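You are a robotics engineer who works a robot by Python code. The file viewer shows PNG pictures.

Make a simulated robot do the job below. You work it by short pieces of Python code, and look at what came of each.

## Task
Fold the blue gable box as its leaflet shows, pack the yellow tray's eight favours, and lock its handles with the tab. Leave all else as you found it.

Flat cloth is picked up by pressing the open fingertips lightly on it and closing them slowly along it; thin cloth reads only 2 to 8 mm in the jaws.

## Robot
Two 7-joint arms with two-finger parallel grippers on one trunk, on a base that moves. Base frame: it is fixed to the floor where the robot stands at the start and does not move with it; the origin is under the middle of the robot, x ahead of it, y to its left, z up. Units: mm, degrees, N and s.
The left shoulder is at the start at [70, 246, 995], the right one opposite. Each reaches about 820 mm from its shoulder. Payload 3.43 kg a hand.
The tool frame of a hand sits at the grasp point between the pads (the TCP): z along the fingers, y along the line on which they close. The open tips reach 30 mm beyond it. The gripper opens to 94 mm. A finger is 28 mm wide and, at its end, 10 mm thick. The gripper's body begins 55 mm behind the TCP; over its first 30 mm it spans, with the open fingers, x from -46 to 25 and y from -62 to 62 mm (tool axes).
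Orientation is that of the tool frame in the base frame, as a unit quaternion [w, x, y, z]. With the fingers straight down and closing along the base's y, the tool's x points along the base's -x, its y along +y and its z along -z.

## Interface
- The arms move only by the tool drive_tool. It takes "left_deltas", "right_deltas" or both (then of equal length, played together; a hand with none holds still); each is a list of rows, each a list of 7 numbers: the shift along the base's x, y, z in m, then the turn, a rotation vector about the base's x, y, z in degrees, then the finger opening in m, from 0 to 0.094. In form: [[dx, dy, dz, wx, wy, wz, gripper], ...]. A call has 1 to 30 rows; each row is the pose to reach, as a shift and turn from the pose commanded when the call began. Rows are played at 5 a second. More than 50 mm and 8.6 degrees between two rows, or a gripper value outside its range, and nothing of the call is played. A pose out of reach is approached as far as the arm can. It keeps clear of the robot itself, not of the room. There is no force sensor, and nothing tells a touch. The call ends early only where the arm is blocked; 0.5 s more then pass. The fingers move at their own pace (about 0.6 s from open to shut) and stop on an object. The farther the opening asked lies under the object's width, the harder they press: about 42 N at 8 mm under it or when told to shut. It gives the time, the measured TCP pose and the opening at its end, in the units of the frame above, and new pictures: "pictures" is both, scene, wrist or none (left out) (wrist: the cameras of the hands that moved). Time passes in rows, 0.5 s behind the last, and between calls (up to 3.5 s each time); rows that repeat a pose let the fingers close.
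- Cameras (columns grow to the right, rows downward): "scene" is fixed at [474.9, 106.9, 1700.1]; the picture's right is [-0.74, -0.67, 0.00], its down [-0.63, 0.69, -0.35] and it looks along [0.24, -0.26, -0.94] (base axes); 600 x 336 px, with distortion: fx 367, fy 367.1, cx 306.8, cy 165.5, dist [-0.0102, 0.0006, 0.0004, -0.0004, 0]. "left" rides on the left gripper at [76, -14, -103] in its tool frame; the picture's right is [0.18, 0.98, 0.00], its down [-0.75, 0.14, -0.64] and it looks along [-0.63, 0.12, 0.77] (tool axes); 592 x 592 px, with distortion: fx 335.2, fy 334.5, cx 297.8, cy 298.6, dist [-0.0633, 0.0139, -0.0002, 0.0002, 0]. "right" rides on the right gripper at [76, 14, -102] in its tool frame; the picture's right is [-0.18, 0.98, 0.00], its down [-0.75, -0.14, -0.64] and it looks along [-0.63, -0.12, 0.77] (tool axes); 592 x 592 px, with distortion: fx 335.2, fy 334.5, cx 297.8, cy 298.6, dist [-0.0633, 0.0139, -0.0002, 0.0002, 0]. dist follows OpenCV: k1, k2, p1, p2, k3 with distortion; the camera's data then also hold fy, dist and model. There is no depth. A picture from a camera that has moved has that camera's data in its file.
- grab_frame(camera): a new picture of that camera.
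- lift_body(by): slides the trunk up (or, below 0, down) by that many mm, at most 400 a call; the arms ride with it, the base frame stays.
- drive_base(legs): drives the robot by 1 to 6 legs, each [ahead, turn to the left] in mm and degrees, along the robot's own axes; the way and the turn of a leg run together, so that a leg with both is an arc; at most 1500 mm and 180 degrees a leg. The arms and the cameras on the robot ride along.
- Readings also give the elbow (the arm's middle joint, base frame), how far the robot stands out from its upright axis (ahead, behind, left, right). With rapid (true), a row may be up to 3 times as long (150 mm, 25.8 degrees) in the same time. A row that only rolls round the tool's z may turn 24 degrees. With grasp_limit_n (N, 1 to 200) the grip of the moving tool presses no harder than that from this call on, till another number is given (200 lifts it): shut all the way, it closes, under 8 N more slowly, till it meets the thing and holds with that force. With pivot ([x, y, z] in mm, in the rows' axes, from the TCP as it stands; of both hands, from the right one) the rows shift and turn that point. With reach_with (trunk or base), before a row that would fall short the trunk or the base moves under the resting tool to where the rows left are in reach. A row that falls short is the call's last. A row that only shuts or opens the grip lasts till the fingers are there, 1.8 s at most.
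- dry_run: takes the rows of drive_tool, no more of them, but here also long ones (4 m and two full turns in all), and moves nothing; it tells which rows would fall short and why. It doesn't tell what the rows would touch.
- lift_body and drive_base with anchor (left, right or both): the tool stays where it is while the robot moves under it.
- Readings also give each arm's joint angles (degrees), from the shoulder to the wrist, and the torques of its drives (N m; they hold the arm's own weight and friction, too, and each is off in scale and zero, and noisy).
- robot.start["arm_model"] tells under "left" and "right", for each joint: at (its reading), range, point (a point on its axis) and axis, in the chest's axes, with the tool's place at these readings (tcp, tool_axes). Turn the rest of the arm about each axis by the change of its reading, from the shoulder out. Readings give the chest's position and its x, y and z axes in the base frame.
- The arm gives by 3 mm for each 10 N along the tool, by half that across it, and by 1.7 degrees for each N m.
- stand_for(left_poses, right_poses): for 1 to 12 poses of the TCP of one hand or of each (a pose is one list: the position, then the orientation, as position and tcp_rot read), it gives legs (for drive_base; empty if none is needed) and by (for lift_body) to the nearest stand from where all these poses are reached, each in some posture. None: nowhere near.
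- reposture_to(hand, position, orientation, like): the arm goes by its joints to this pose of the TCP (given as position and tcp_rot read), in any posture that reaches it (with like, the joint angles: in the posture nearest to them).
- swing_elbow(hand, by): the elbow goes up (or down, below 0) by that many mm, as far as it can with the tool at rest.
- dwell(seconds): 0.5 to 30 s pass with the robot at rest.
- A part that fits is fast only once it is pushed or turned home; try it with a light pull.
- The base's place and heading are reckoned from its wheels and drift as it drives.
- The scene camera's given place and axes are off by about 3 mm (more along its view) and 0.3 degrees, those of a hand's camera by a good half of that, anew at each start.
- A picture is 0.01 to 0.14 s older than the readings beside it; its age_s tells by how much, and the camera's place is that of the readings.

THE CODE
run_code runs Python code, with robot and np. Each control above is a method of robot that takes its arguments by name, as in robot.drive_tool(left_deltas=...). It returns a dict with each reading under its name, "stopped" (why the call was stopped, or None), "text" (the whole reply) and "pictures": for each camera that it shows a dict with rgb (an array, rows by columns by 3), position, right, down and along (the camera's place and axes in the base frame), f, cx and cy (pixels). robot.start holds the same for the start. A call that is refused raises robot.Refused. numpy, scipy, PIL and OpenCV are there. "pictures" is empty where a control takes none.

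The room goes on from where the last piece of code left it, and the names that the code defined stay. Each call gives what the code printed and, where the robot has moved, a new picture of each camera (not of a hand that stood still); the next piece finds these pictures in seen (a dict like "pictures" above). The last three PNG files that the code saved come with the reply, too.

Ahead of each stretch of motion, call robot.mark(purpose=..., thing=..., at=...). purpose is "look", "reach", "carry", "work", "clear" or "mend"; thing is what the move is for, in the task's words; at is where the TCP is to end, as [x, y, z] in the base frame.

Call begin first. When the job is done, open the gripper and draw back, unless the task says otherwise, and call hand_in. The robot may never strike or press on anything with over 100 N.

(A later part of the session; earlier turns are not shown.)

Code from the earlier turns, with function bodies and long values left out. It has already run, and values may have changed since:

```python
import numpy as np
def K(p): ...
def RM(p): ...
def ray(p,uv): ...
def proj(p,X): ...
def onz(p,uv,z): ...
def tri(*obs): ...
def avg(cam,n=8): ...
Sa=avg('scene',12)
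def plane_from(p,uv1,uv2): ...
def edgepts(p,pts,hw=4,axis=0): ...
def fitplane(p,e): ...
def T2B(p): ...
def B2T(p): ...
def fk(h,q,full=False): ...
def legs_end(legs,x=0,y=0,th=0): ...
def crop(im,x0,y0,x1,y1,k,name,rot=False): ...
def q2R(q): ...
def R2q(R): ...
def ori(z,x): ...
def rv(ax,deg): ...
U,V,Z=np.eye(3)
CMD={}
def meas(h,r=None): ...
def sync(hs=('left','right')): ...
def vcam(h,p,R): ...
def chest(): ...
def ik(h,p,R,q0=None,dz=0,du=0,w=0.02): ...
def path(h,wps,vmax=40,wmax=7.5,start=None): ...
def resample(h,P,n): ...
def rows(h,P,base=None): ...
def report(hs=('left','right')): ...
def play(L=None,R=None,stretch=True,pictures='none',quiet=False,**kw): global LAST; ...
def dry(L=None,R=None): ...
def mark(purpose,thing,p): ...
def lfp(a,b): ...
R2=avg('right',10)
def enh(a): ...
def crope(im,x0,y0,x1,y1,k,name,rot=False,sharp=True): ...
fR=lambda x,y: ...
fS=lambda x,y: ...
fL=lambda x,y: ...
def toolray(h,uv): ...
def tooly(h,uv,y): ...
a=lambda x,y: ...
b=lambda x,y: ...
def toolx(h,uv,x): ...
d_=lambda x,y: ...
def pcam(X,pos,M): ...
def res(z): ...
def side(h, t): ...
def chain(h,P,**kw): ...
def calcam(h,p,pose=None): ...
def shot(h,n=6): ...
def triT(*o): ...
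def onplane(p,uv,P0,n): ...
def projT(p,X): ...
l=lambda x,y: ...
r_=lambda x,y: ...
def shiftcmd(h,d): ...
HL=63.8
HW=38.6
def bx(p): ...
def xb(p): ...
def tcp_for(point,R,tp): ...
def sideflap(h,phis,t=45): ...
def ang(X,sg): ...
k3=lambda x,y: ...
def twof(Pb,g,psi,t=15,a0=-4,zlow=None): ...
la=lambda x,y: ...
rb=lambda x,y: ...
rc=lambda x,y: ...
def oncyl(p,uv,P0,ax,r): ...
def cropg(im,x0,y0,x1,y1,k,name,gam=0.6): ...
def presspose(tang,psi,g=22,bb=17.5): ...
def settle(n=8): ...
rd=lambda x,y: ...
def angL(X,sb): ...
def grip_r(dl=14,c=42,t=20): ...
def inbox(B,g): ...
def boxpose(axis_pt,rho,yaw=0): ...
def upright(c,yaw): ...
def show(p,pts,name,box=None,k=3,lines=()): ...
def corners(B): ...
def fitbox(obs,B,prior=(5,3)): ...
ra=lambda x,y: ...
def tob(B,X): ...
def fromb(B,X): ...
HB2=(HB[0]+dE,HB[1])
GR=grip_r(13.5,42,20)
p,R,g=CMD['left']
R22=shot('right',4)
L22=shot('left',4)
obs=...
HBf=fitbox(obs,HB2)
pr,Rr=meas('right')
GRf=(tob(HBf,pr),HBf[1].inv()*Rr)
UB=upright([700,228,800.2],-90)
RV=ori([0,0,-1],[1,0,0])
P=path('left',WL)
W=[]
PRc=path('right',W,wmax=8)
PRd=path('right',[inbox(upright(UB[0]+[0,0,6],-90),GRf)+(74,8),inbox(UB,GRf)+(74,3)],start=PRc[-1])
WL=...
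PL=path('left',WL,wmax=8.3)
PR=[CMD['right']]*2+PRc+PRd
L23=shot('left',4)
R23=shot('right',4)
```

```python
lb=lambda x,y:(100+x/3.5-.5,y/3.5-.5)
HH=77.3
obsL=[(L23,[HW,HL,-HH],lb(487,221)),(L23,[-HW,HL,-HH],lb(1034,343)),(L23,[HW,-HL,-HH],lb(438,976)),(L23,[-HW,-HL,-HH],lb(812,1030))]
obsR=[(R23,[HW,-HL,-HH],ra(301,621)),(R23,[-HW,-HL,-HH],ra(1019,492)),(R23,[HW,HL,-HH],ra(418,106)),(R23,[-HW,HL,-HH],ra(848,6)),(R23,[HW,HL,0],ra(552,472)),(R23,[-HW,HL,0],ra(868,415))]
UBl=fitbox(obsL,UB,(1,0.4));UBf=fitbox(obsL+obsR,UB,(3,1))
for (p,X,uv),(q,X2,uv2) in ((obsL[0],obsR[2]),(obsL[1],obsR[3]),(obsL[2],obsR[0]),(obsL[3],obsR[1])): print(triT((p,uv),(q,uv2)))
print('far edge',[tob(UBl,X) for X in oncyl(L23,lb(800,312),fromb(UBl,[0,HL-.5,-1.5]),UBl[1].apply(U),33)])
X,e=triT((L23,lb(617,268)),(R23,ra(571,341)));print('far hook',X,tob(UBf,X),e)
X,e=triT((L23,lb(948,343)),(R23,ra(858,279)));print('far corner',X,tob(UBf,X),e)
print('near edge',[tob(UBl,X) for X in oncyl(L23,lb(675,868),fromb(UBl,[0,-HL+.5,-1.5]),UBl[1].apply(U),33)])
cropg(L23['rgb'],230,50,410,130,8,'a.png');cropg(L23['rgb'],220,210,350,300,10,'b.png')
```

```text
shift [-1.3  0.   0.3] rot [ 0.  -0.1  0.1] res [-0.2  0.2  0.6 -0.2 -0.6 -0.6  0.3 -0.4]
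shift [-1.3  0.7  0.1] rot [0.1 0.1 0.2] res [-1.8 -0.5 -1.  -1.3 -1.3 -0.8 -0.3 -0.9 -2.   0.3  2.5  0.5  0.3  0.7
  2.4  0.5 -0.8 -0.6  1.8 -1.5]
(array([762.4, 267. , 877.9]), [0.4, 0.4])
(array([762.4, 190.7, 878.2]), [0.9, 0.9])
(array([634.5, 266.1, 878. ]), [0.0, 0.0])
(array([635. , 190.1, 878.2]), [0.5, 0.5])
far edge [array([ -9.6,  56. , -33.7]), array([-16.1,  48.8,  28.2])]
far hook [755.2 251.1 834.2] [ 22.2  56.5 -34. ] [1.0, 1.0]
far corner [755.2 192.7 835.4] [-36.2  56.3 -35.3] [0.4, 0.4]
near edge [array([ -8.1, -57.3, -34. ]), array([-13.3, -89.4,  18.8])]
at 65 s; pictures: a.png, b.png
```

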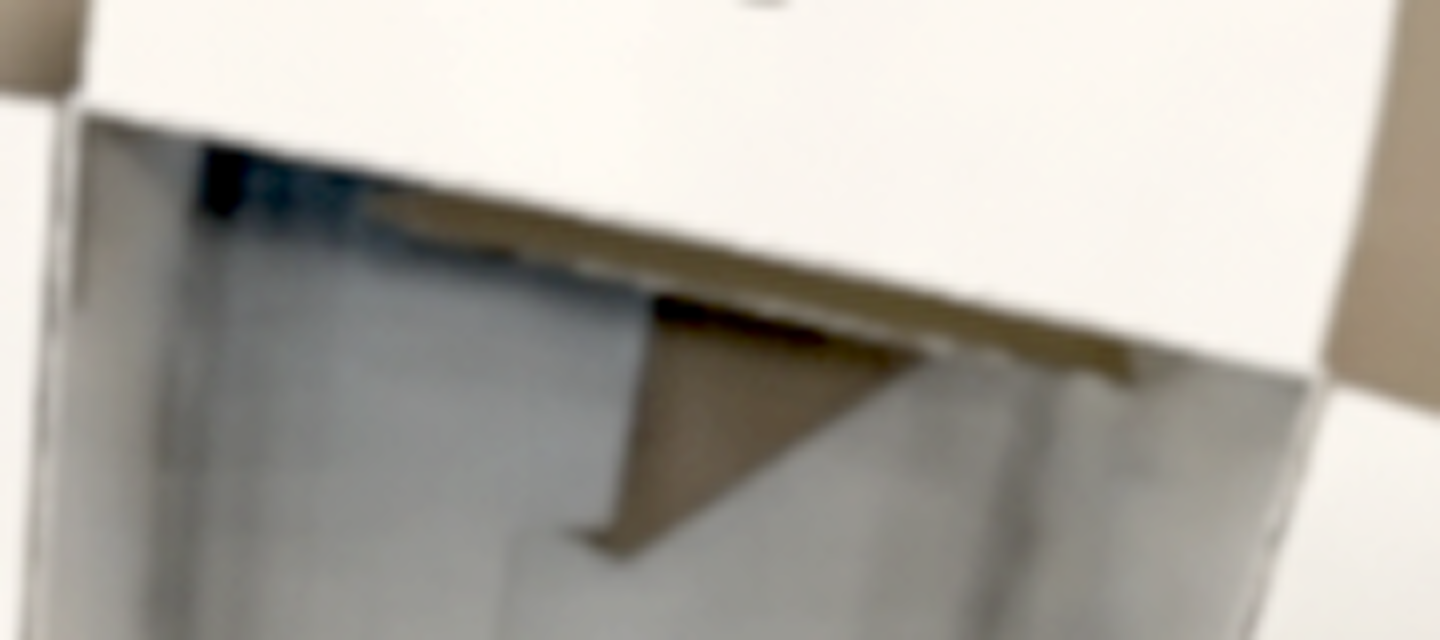

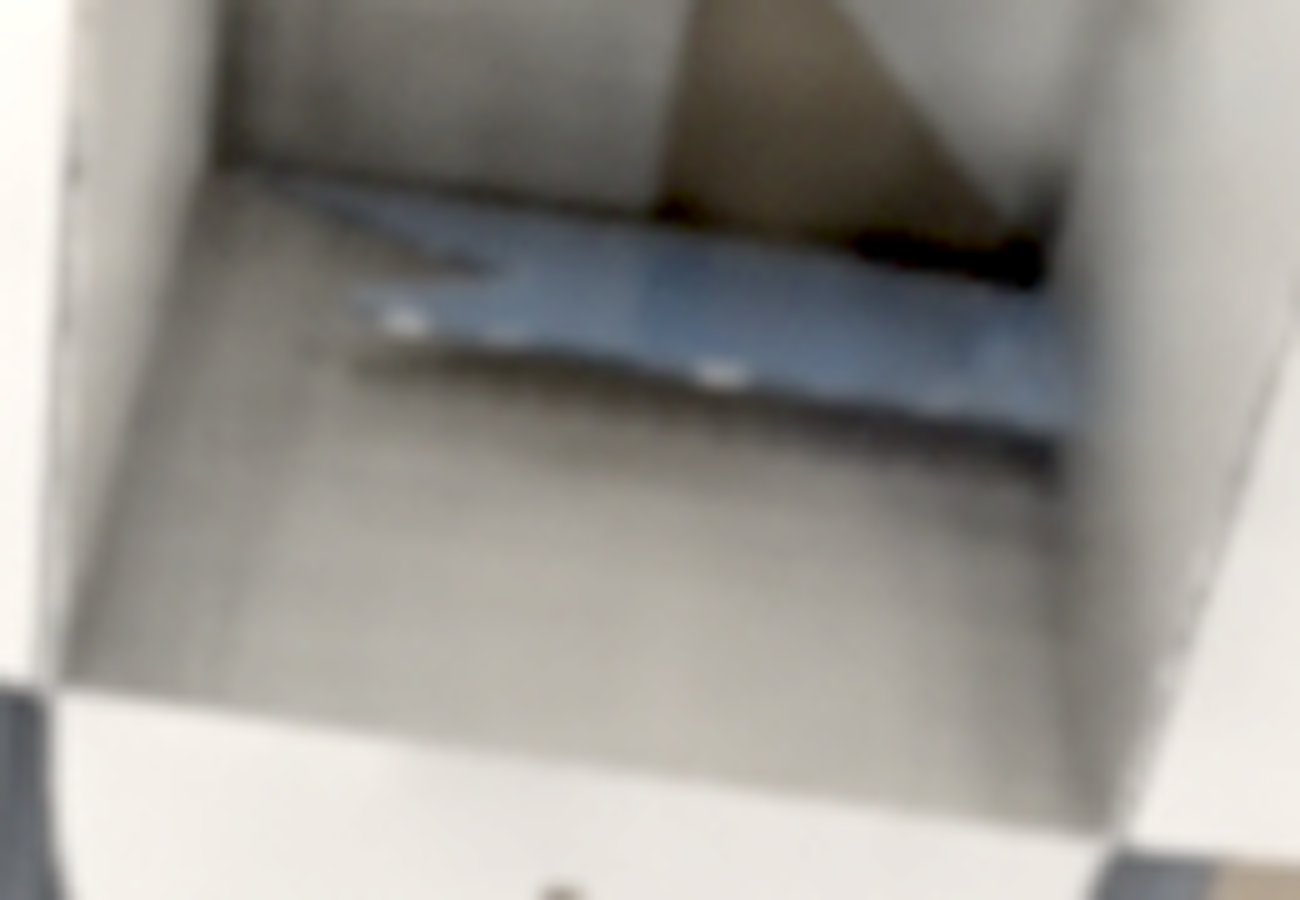

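```python
def unfold(sg,uw,v=222,b0=12):
    hu=uw-sg*0.4;hz=801.8;W=[]
    def tp(be,itf): return [hu-sg*(33.2*np.sin(np.radians(be))+9.0),v,hz+33.2*np.cos(np.radians(be))-itf+30]
    pre=np.array(tp(b0,-6))
    for be,itf in ((b0,-1.5),(b0,1.3),(b0+4,1.5),(23,1.6),(31,1.6),(40,1.5),(50,1.2),(62,0.8),(74,0),(84,0)): W.append((tp(be,itf),RV,0))
    return pre,W
pre,W=unfold(1,762.4)
mark('mend','side flaps of the base',W[-1][0])
P=path('left',[([742,223,925],RV,0,14),([pre[0],222,900],RV,0,14),(pre,RV,0,12)])
play(L=P)
R24=shot('right',3);L24=shot('left',3)
crope(R24['rgb'],200,0,400,190,5,'a.png');crope(L24['rgb'],170,100,450,340,4,'b.png')
```

```text
t 67.6 chest z 1185.1
left at [746.1 223.7 870.5] err [0.1 1.7 0.2] rot err [ 0.1 -0.1  0.1] w 0.0 q [100.7, -1.8, 52.6, 71.7, -45.7, -69.5, -97.8]
at 68 s; pictures: scene, left, a.png, b.png
```

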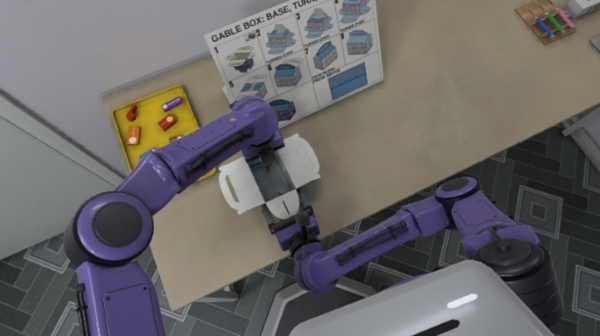

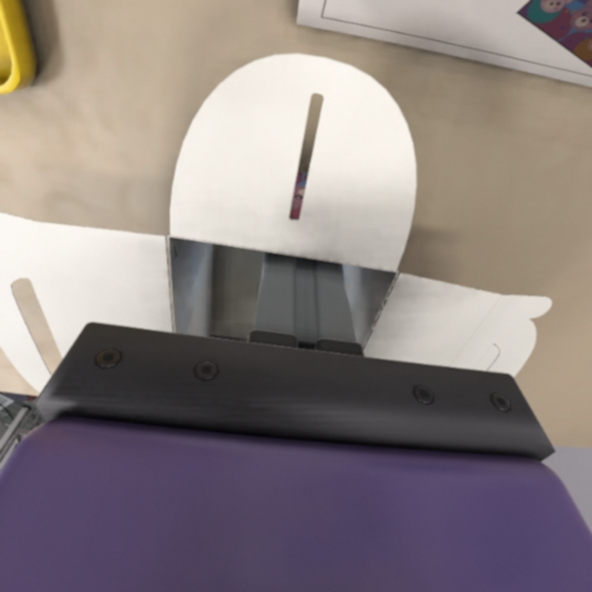

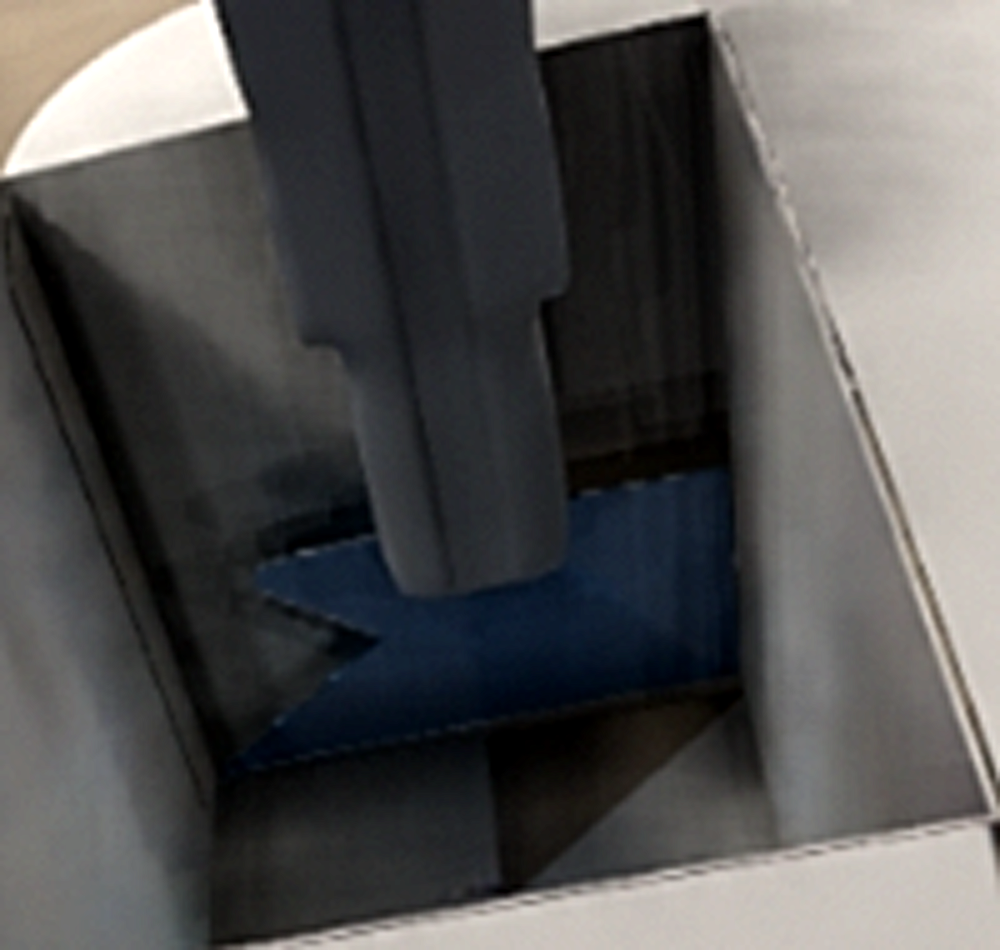

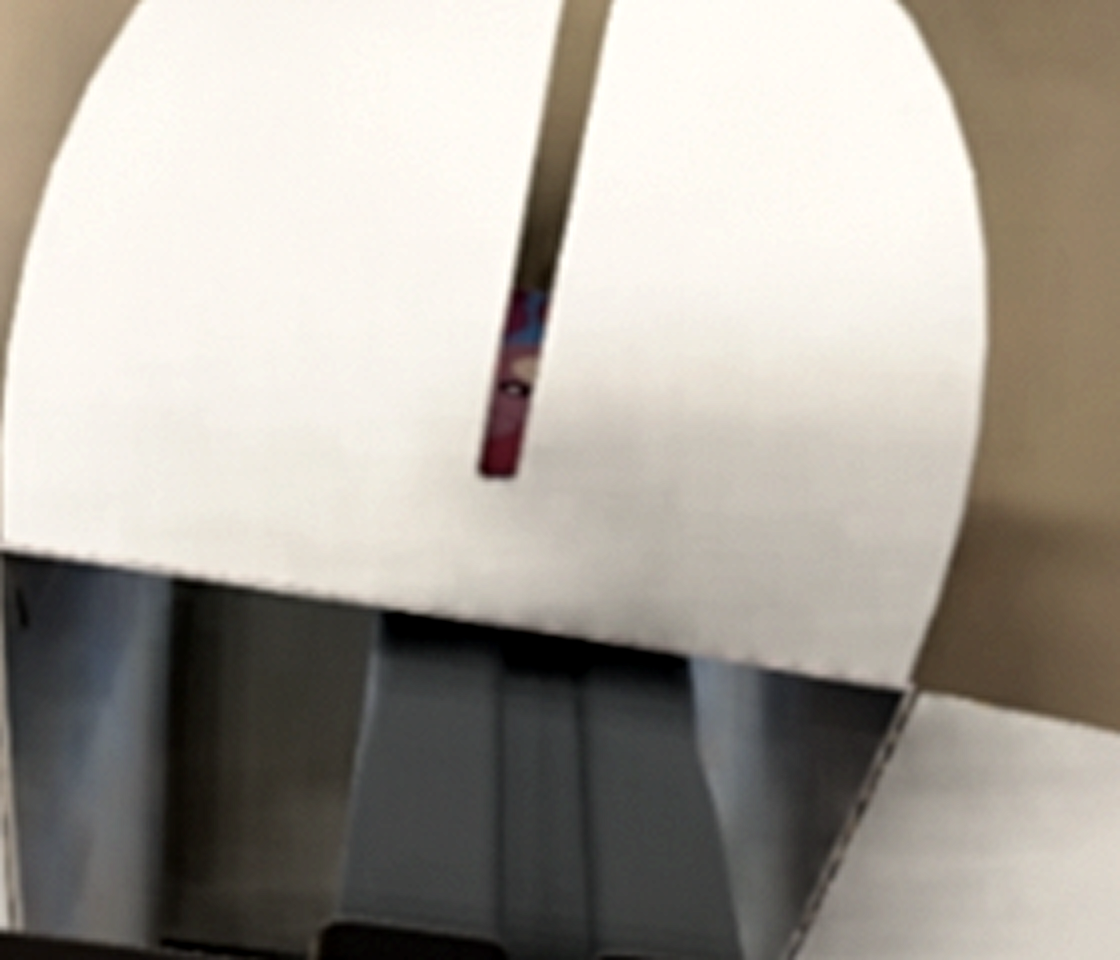

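```python
play(L=path('left',W[:6]))
R25=shot('right',3)
cropg(R25['rgb'],200,0,400,190,5,'a.png')
```

```text
t 69.6 chest z 1184.5
left at [733.6 222.1 855.7] err [ 1.9  0.1 -0. ] rot err [0.1 0.  0.1] w 0.0 q [100.2, -1.6, 52.0, 74.5, -48.3, -67.3, -95.8]
at 70 s; pictures: scene, left, a.png
```

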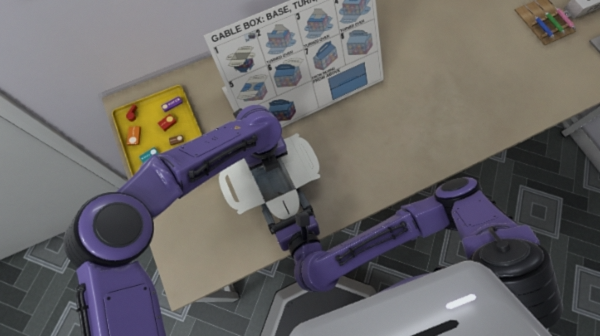

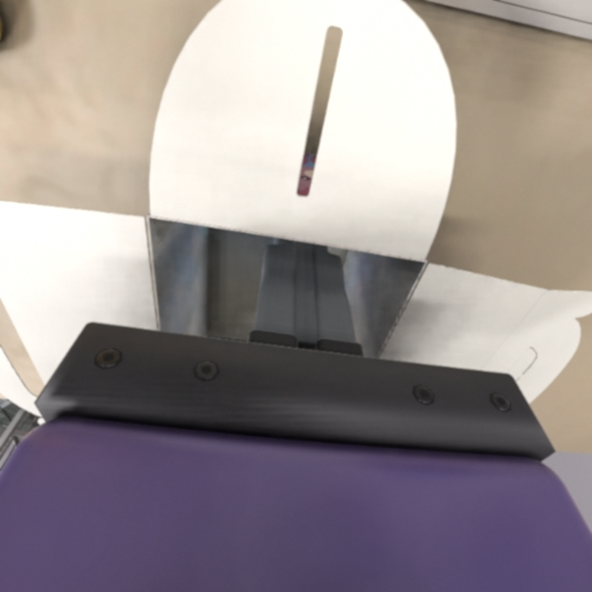

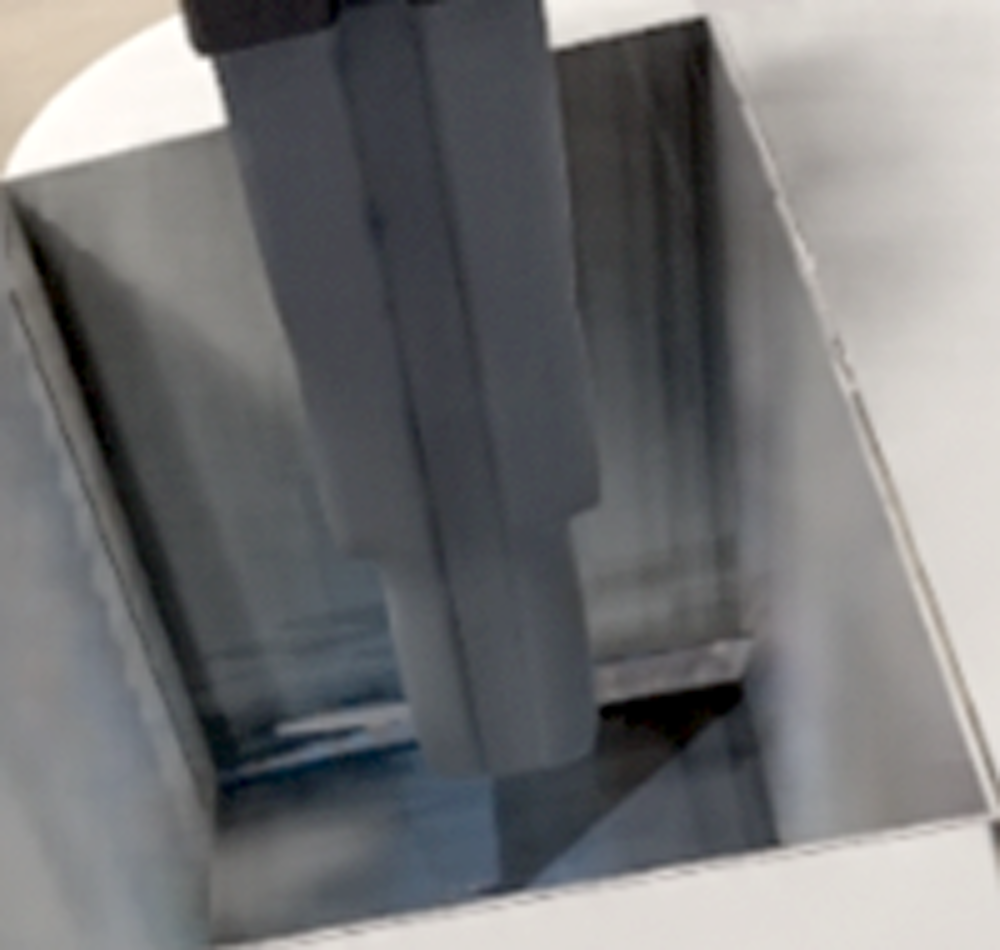

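```python
pre2,W2=unfold(-1,634.7)
last=np.array(W[-1][0])
P=path('left',W[6:]+[(last+[-6,0,16],RV,0,16),([690,222,872],RV,0,22),(pre2+[4,0,3],RV,0,20),(pre2,RV,0)])
play(L=P)
settle()
R26=shot('right',3);L26=shot('left',3)
cropg(R26['rgb'],150,0,420,230,4.5,'a.png');cropg(L26['rgb'],130,0,480,340,3.5,'b.png')
```

```text
t 72.3 chest z 1186.8
left at [653.9 222.  871.6] err [2.9 0.  1.3] rot err [ 0.2 -0.2  0.1] w 0.0 q [108.7, 0.1, 50.8, 94.8, -53.9, -60.2, -82.6]
at 72 s; pictures: scene, left, a.png, b.png
```

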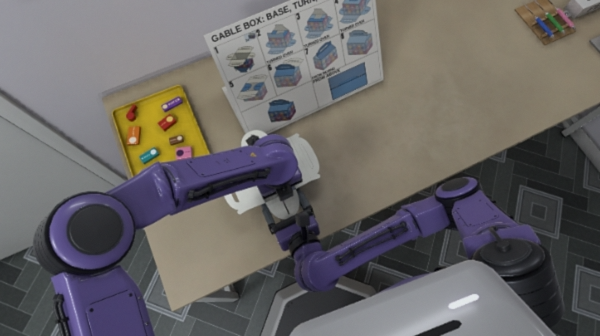

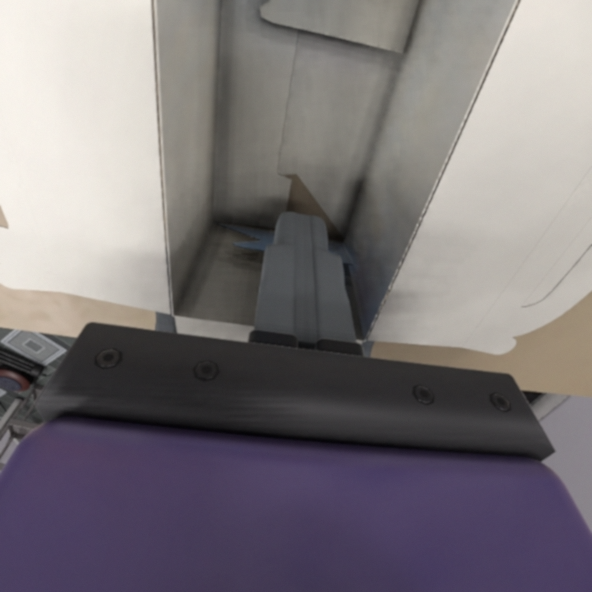

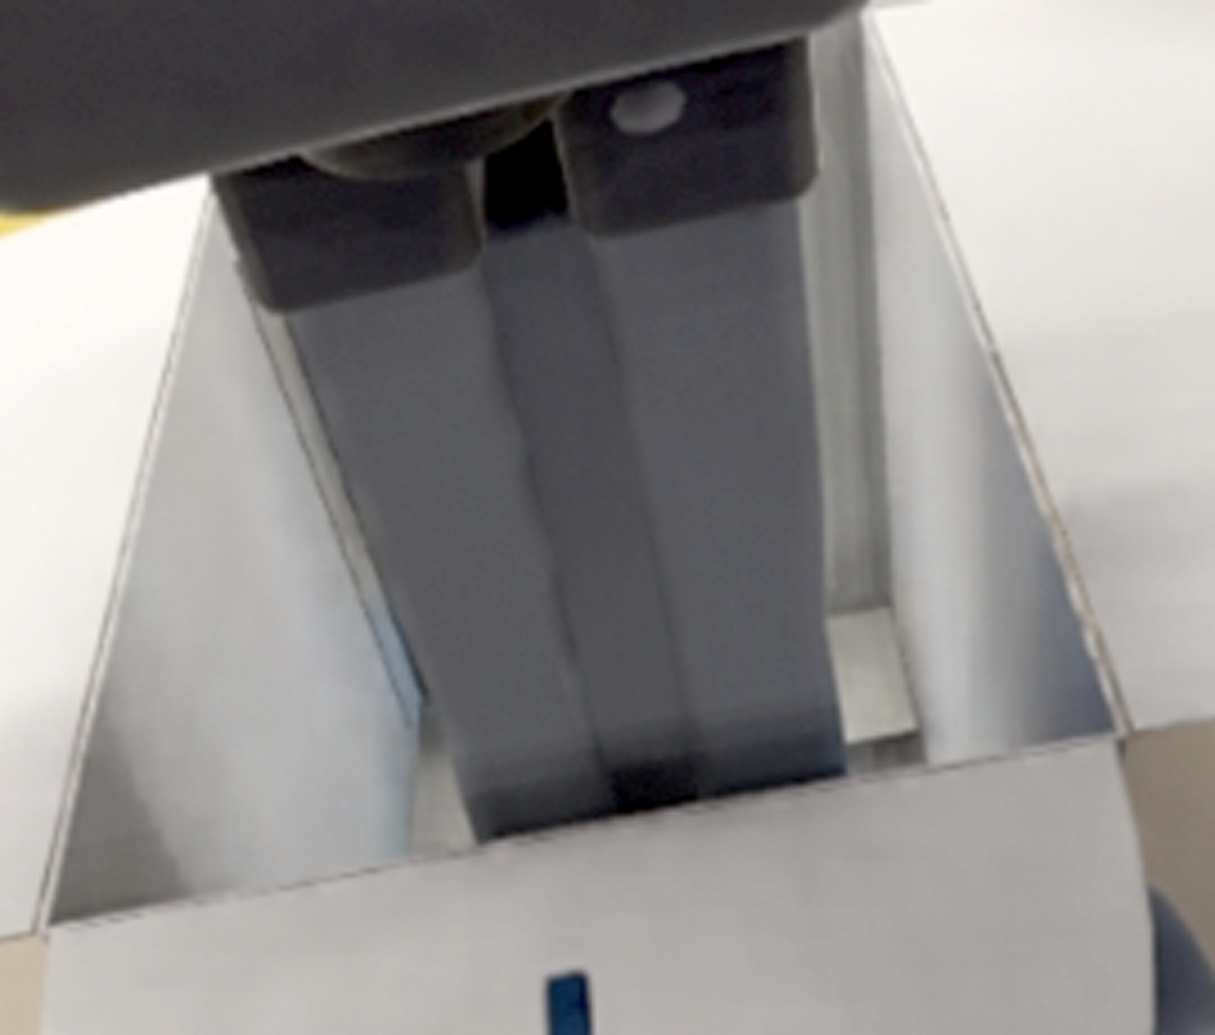

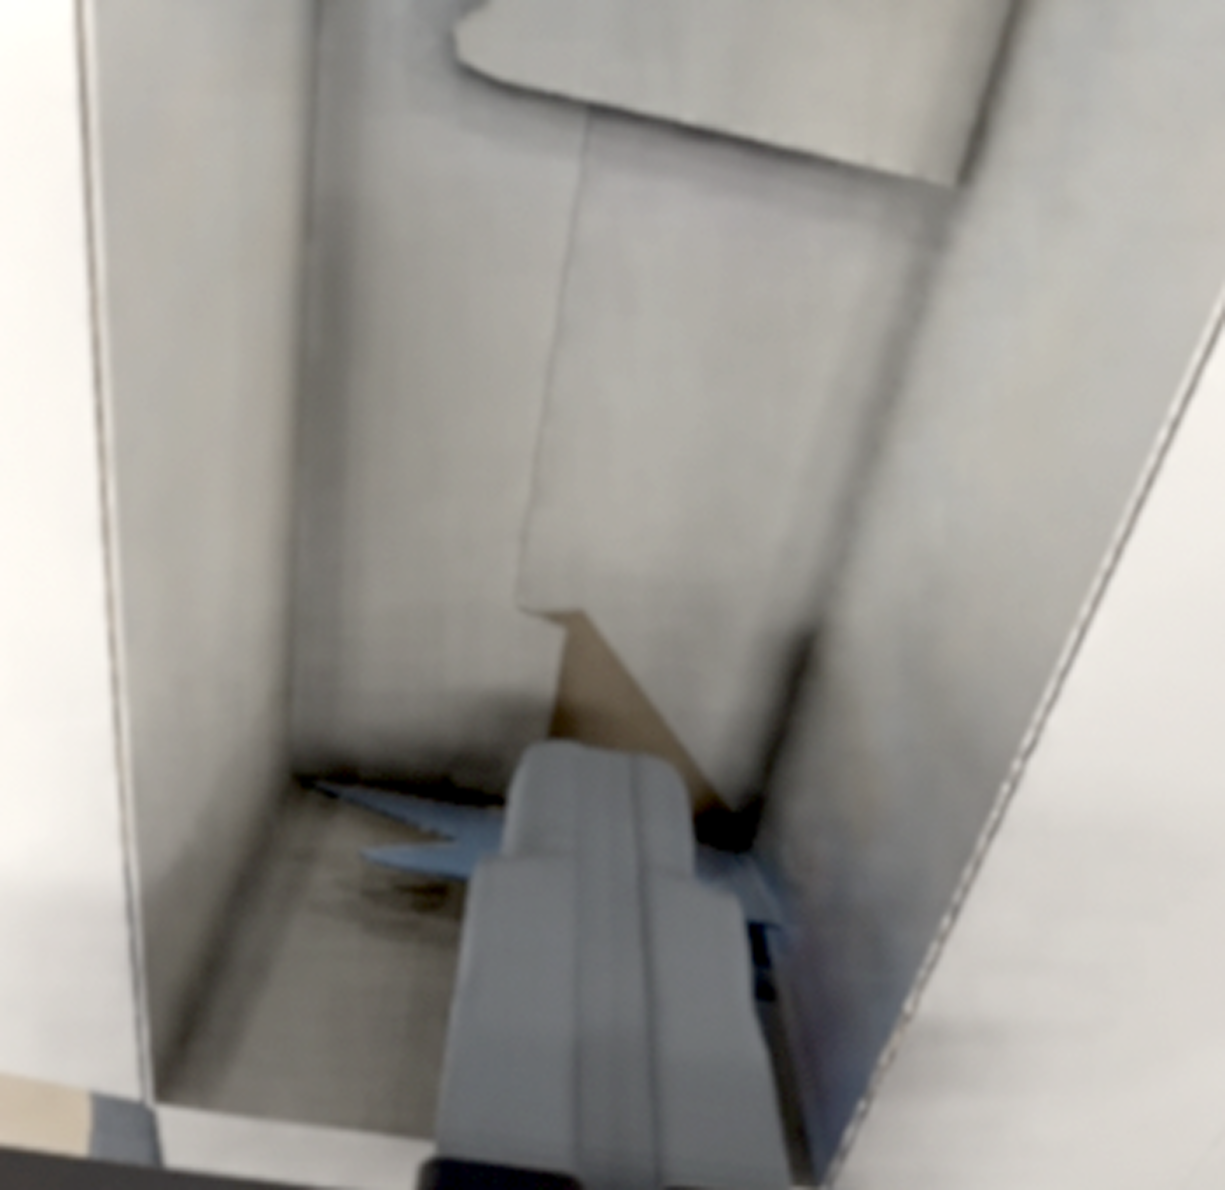

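```python
lc=lambda x,y:(130+x/3.5-.5,y/3.5-.5)
print('rim corner by measured pose',onplane(L26,lc(152,1100),[0,0,878],Z))
print('hook',onplane(L26,lc(362,857),[0,0,834.3],Z),'corner',onplane(L26,lc(785,925),[0,0,835],Z))
print('far flap edge',[X for X in oncyl(L26,lc(720,135),np.array([762,228,801.8]),V,33.2)],onplane(L26,lc(955,188),[0,192.7,0],V))
print('finger near side',onplane(R26,(150+665/4.5,800/4.5),[0,0,878],Z))
```

```text
rim corner by measured pose [635.1 267.  878. ]
hook [642.9 250.8 834.3] corner [643.1 191.5 835. ]
far flap edge [array([728.9, 220.2, 804.3]), array([728.9, 219.7, 799.3])] [729.3 192.7 808.6]
finger near side [636.3 221.  878. ]
at 72 s; pictures: none, as the robot has not moved
```

```python
W2c=[(np.array(p)+[-1.5,0,-0.6],R,g) for p,R,g in W2]
W2c[-1]=(W2c[-1][0]+[0,0,-1.5],RV,0)
last=W2c[-1][0]
P=path('left',[(pre2+[-2,0,-1.5],RV,0)]+W2c+[(last+[3,0,20],RV,0,20),([690,224,905],RV,0,28)])
play(L=P)
settle()
R27=shot('right',3);L27=shot('left',3)
cropg(R27['rgb'],150,0,420,230,4.5,'a.png');cropg(L27['rgb'],130,0,480,340,3.5,'b.png')
```

```text
t 75.9 chest z 1186.3
left at [692.3 224.2 905.8] err [2.3 0.2 0.8] rot err [ 0.  -0.1  0.1] w 0.0 q [109.7, 2.0, 53.3, 88.8, -47.3, -66.8, -88.7]
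at 76 s; pictures: scene, left, a.png, b.png
```

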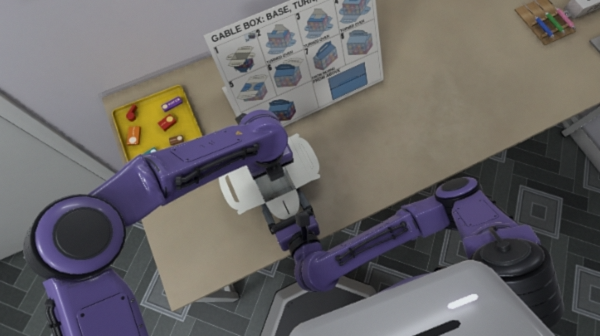

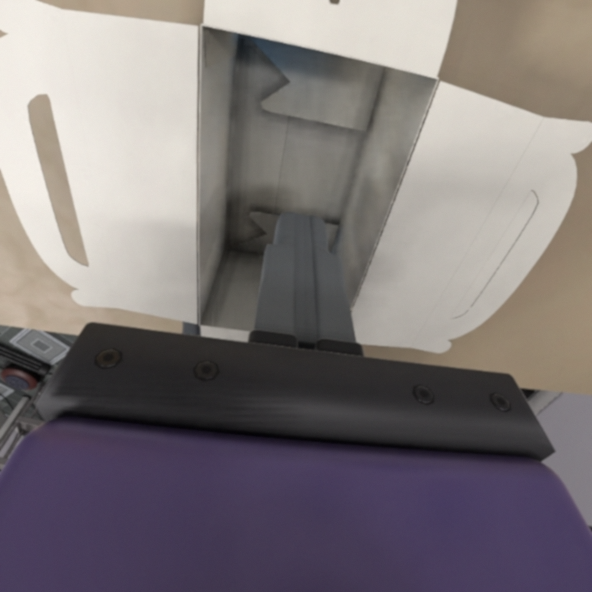

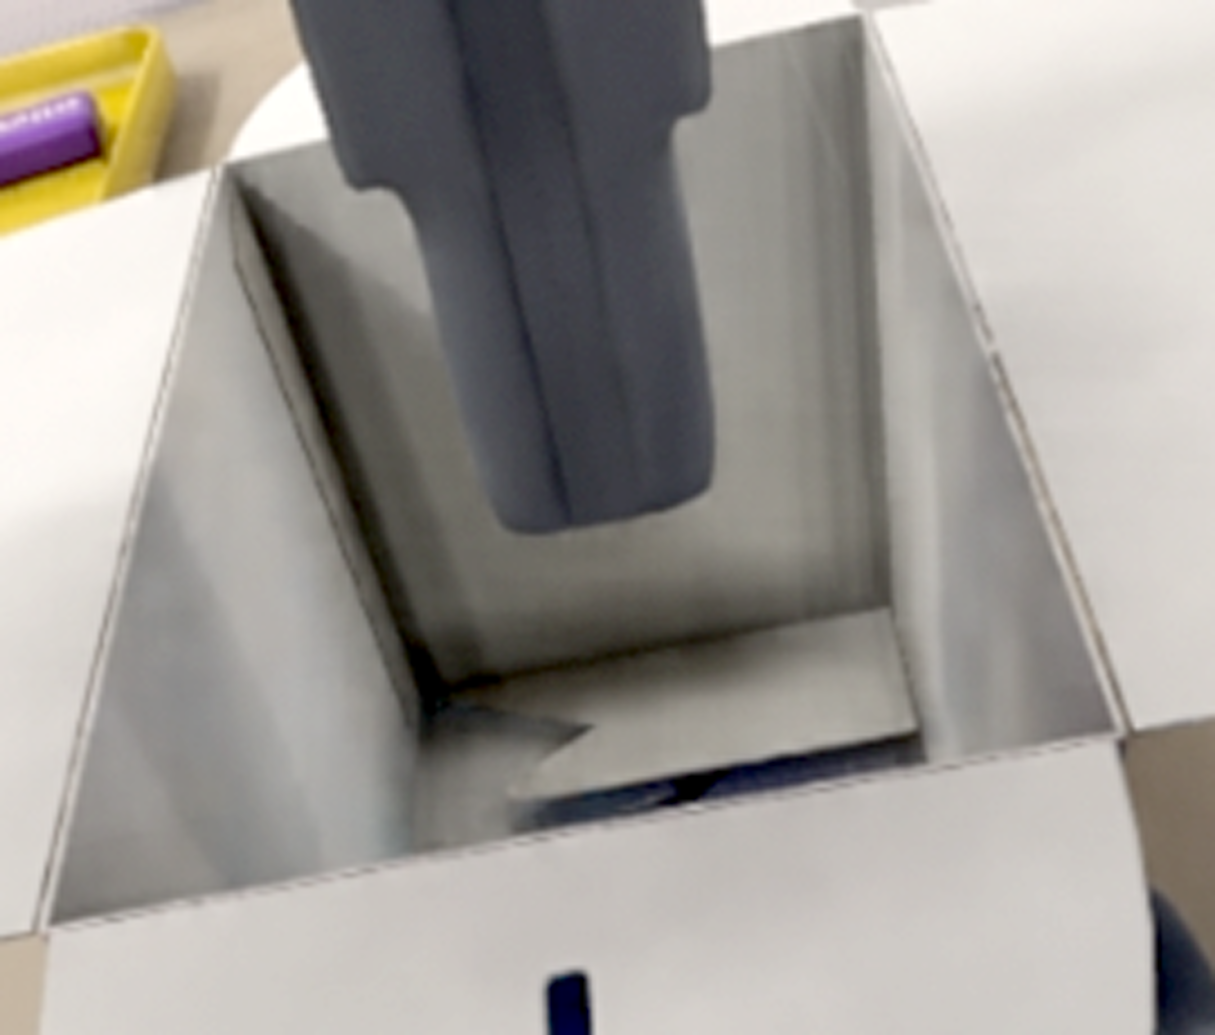

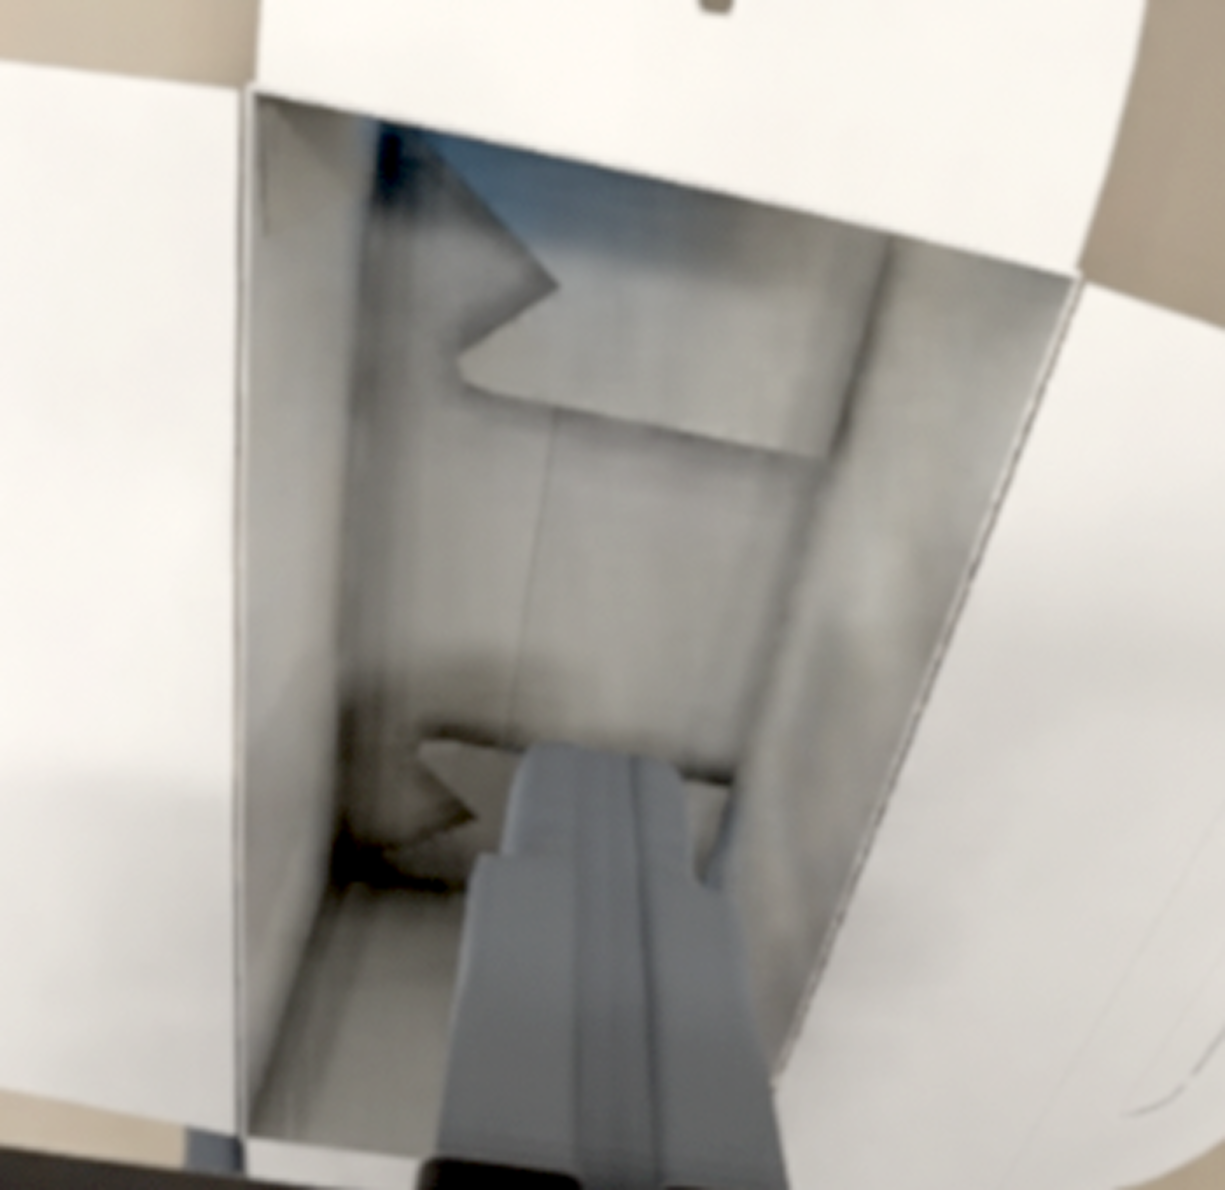

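```python
re=lambda x,y:(150+x/4.5-.5,y/4.5-.5)
print(triT((L27,lc(828,460)),(R27,re(918,733))),triT((L27,lc(558,287)),(R27,re(595,727))))
print('near',oncyl(L27,lc(480,745),np.array([635.1,228,801.8]),V,33.2))
p,R,g=CMD['right'];RDOWN=CMD['right']
mark('work','base of the box',p+[0,0,15])
play(R=path('right',[(p+[0,0,15],R,g,5)]))
settle(10)
R28=shot('right',3);L28=shot('left',3)
cropg(R28['rgb'],150,0,420,230,4.5,'a.png');cropg(L28['rgb'],130,0,480,340,3.5,'b.png')
```

```text
(array([728.9, 192.3, 805.2]), [0.8, 0.8]) (array([744.4, 238.3, 803.5]), [0.5, 0.5])
near [array([668.3, 239.6, 802.5]), array([655.1, 239.8, 775.3])]
t 77.0 chest z 1186.4
right at [622.6 229.5 855.3] err [-0.3  1.5 -1.6] rot err [-0.2  0.4 -0. ] w 77.4 q [31.1, 29.6, 87.6, 119.0, -75.7, 110.6, 55.8]
at 77 s; pictures: scene, right, a.png, b.png
```

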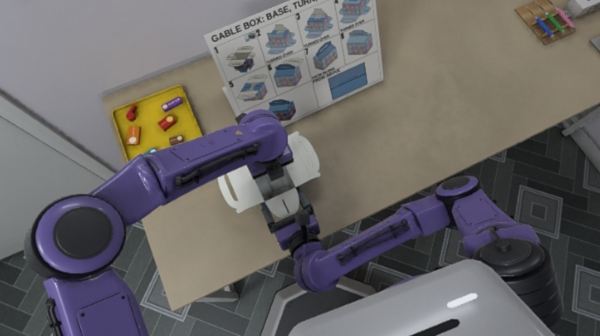

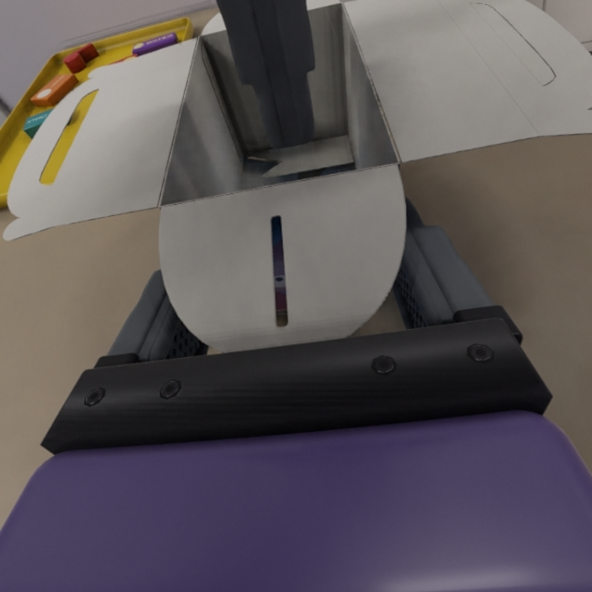

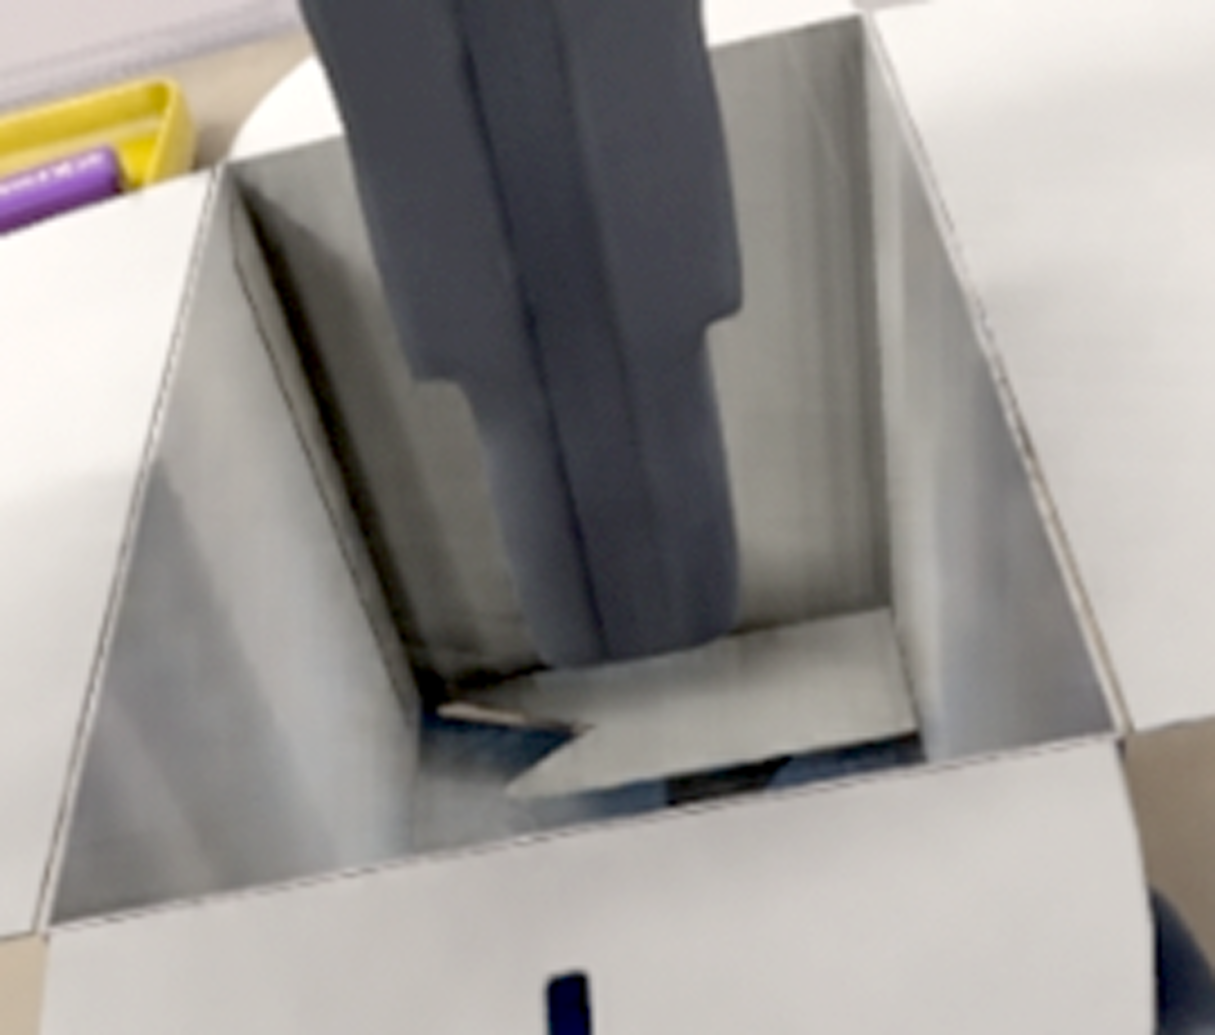

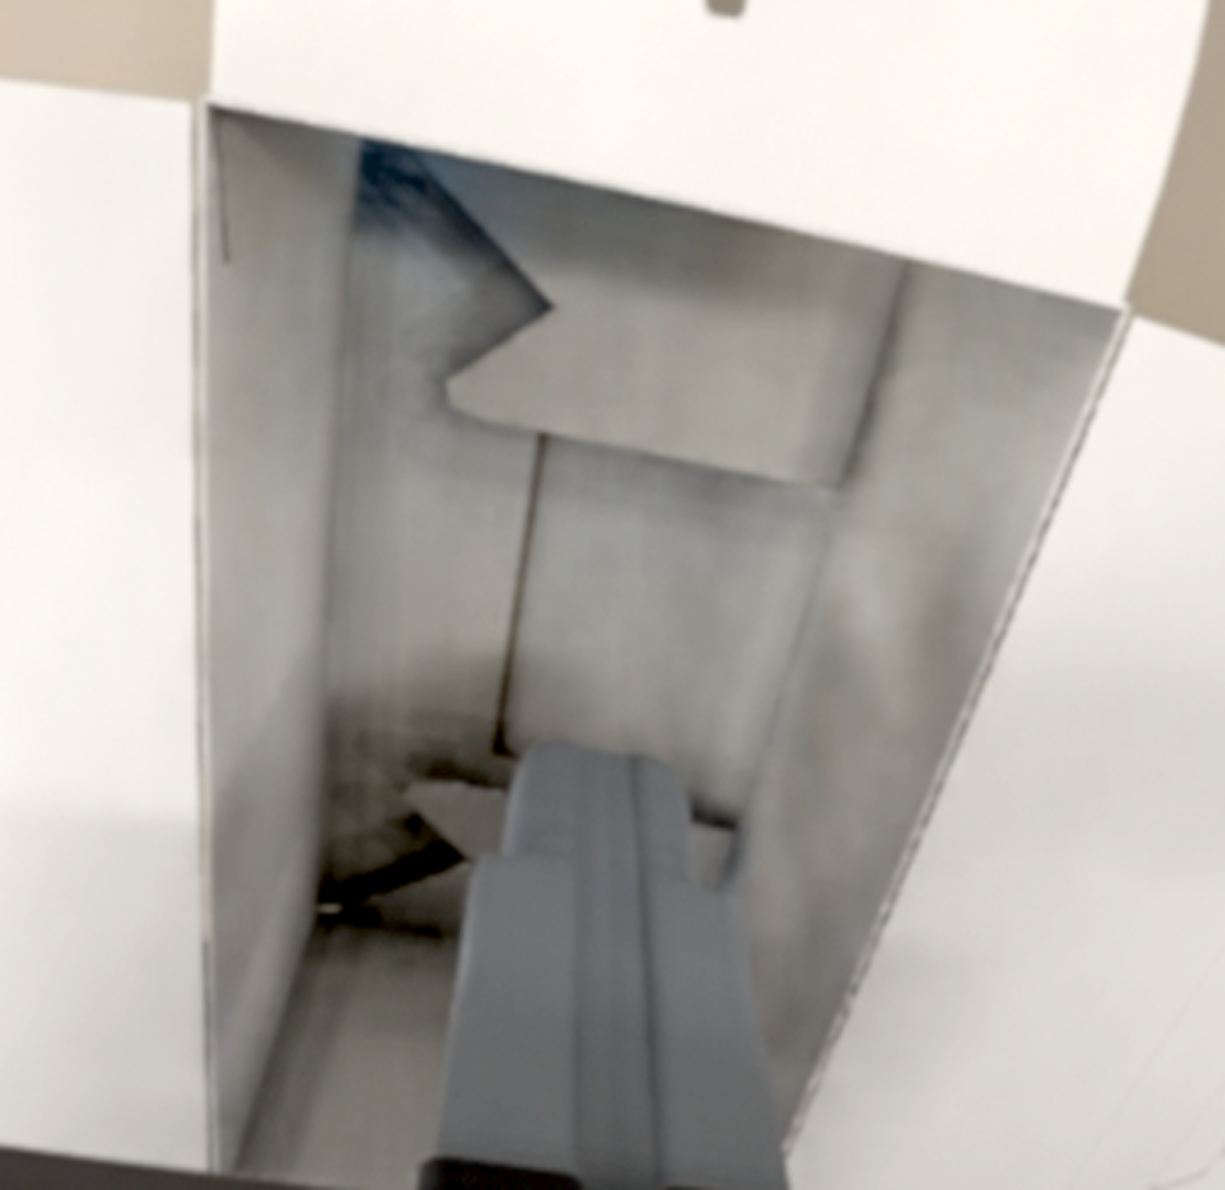

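```python
crope(Sa['rgb'],205,20,275,85,16,'a.png',sharp=True)
crope(R2['rgb'],400,130,520,240,10,'b.png',True)
crope(L22['rgb'],500,0,592,220,6,'c.png',True)
```

```text
at 77 s; pictures: a.png, b.png, c.png
```

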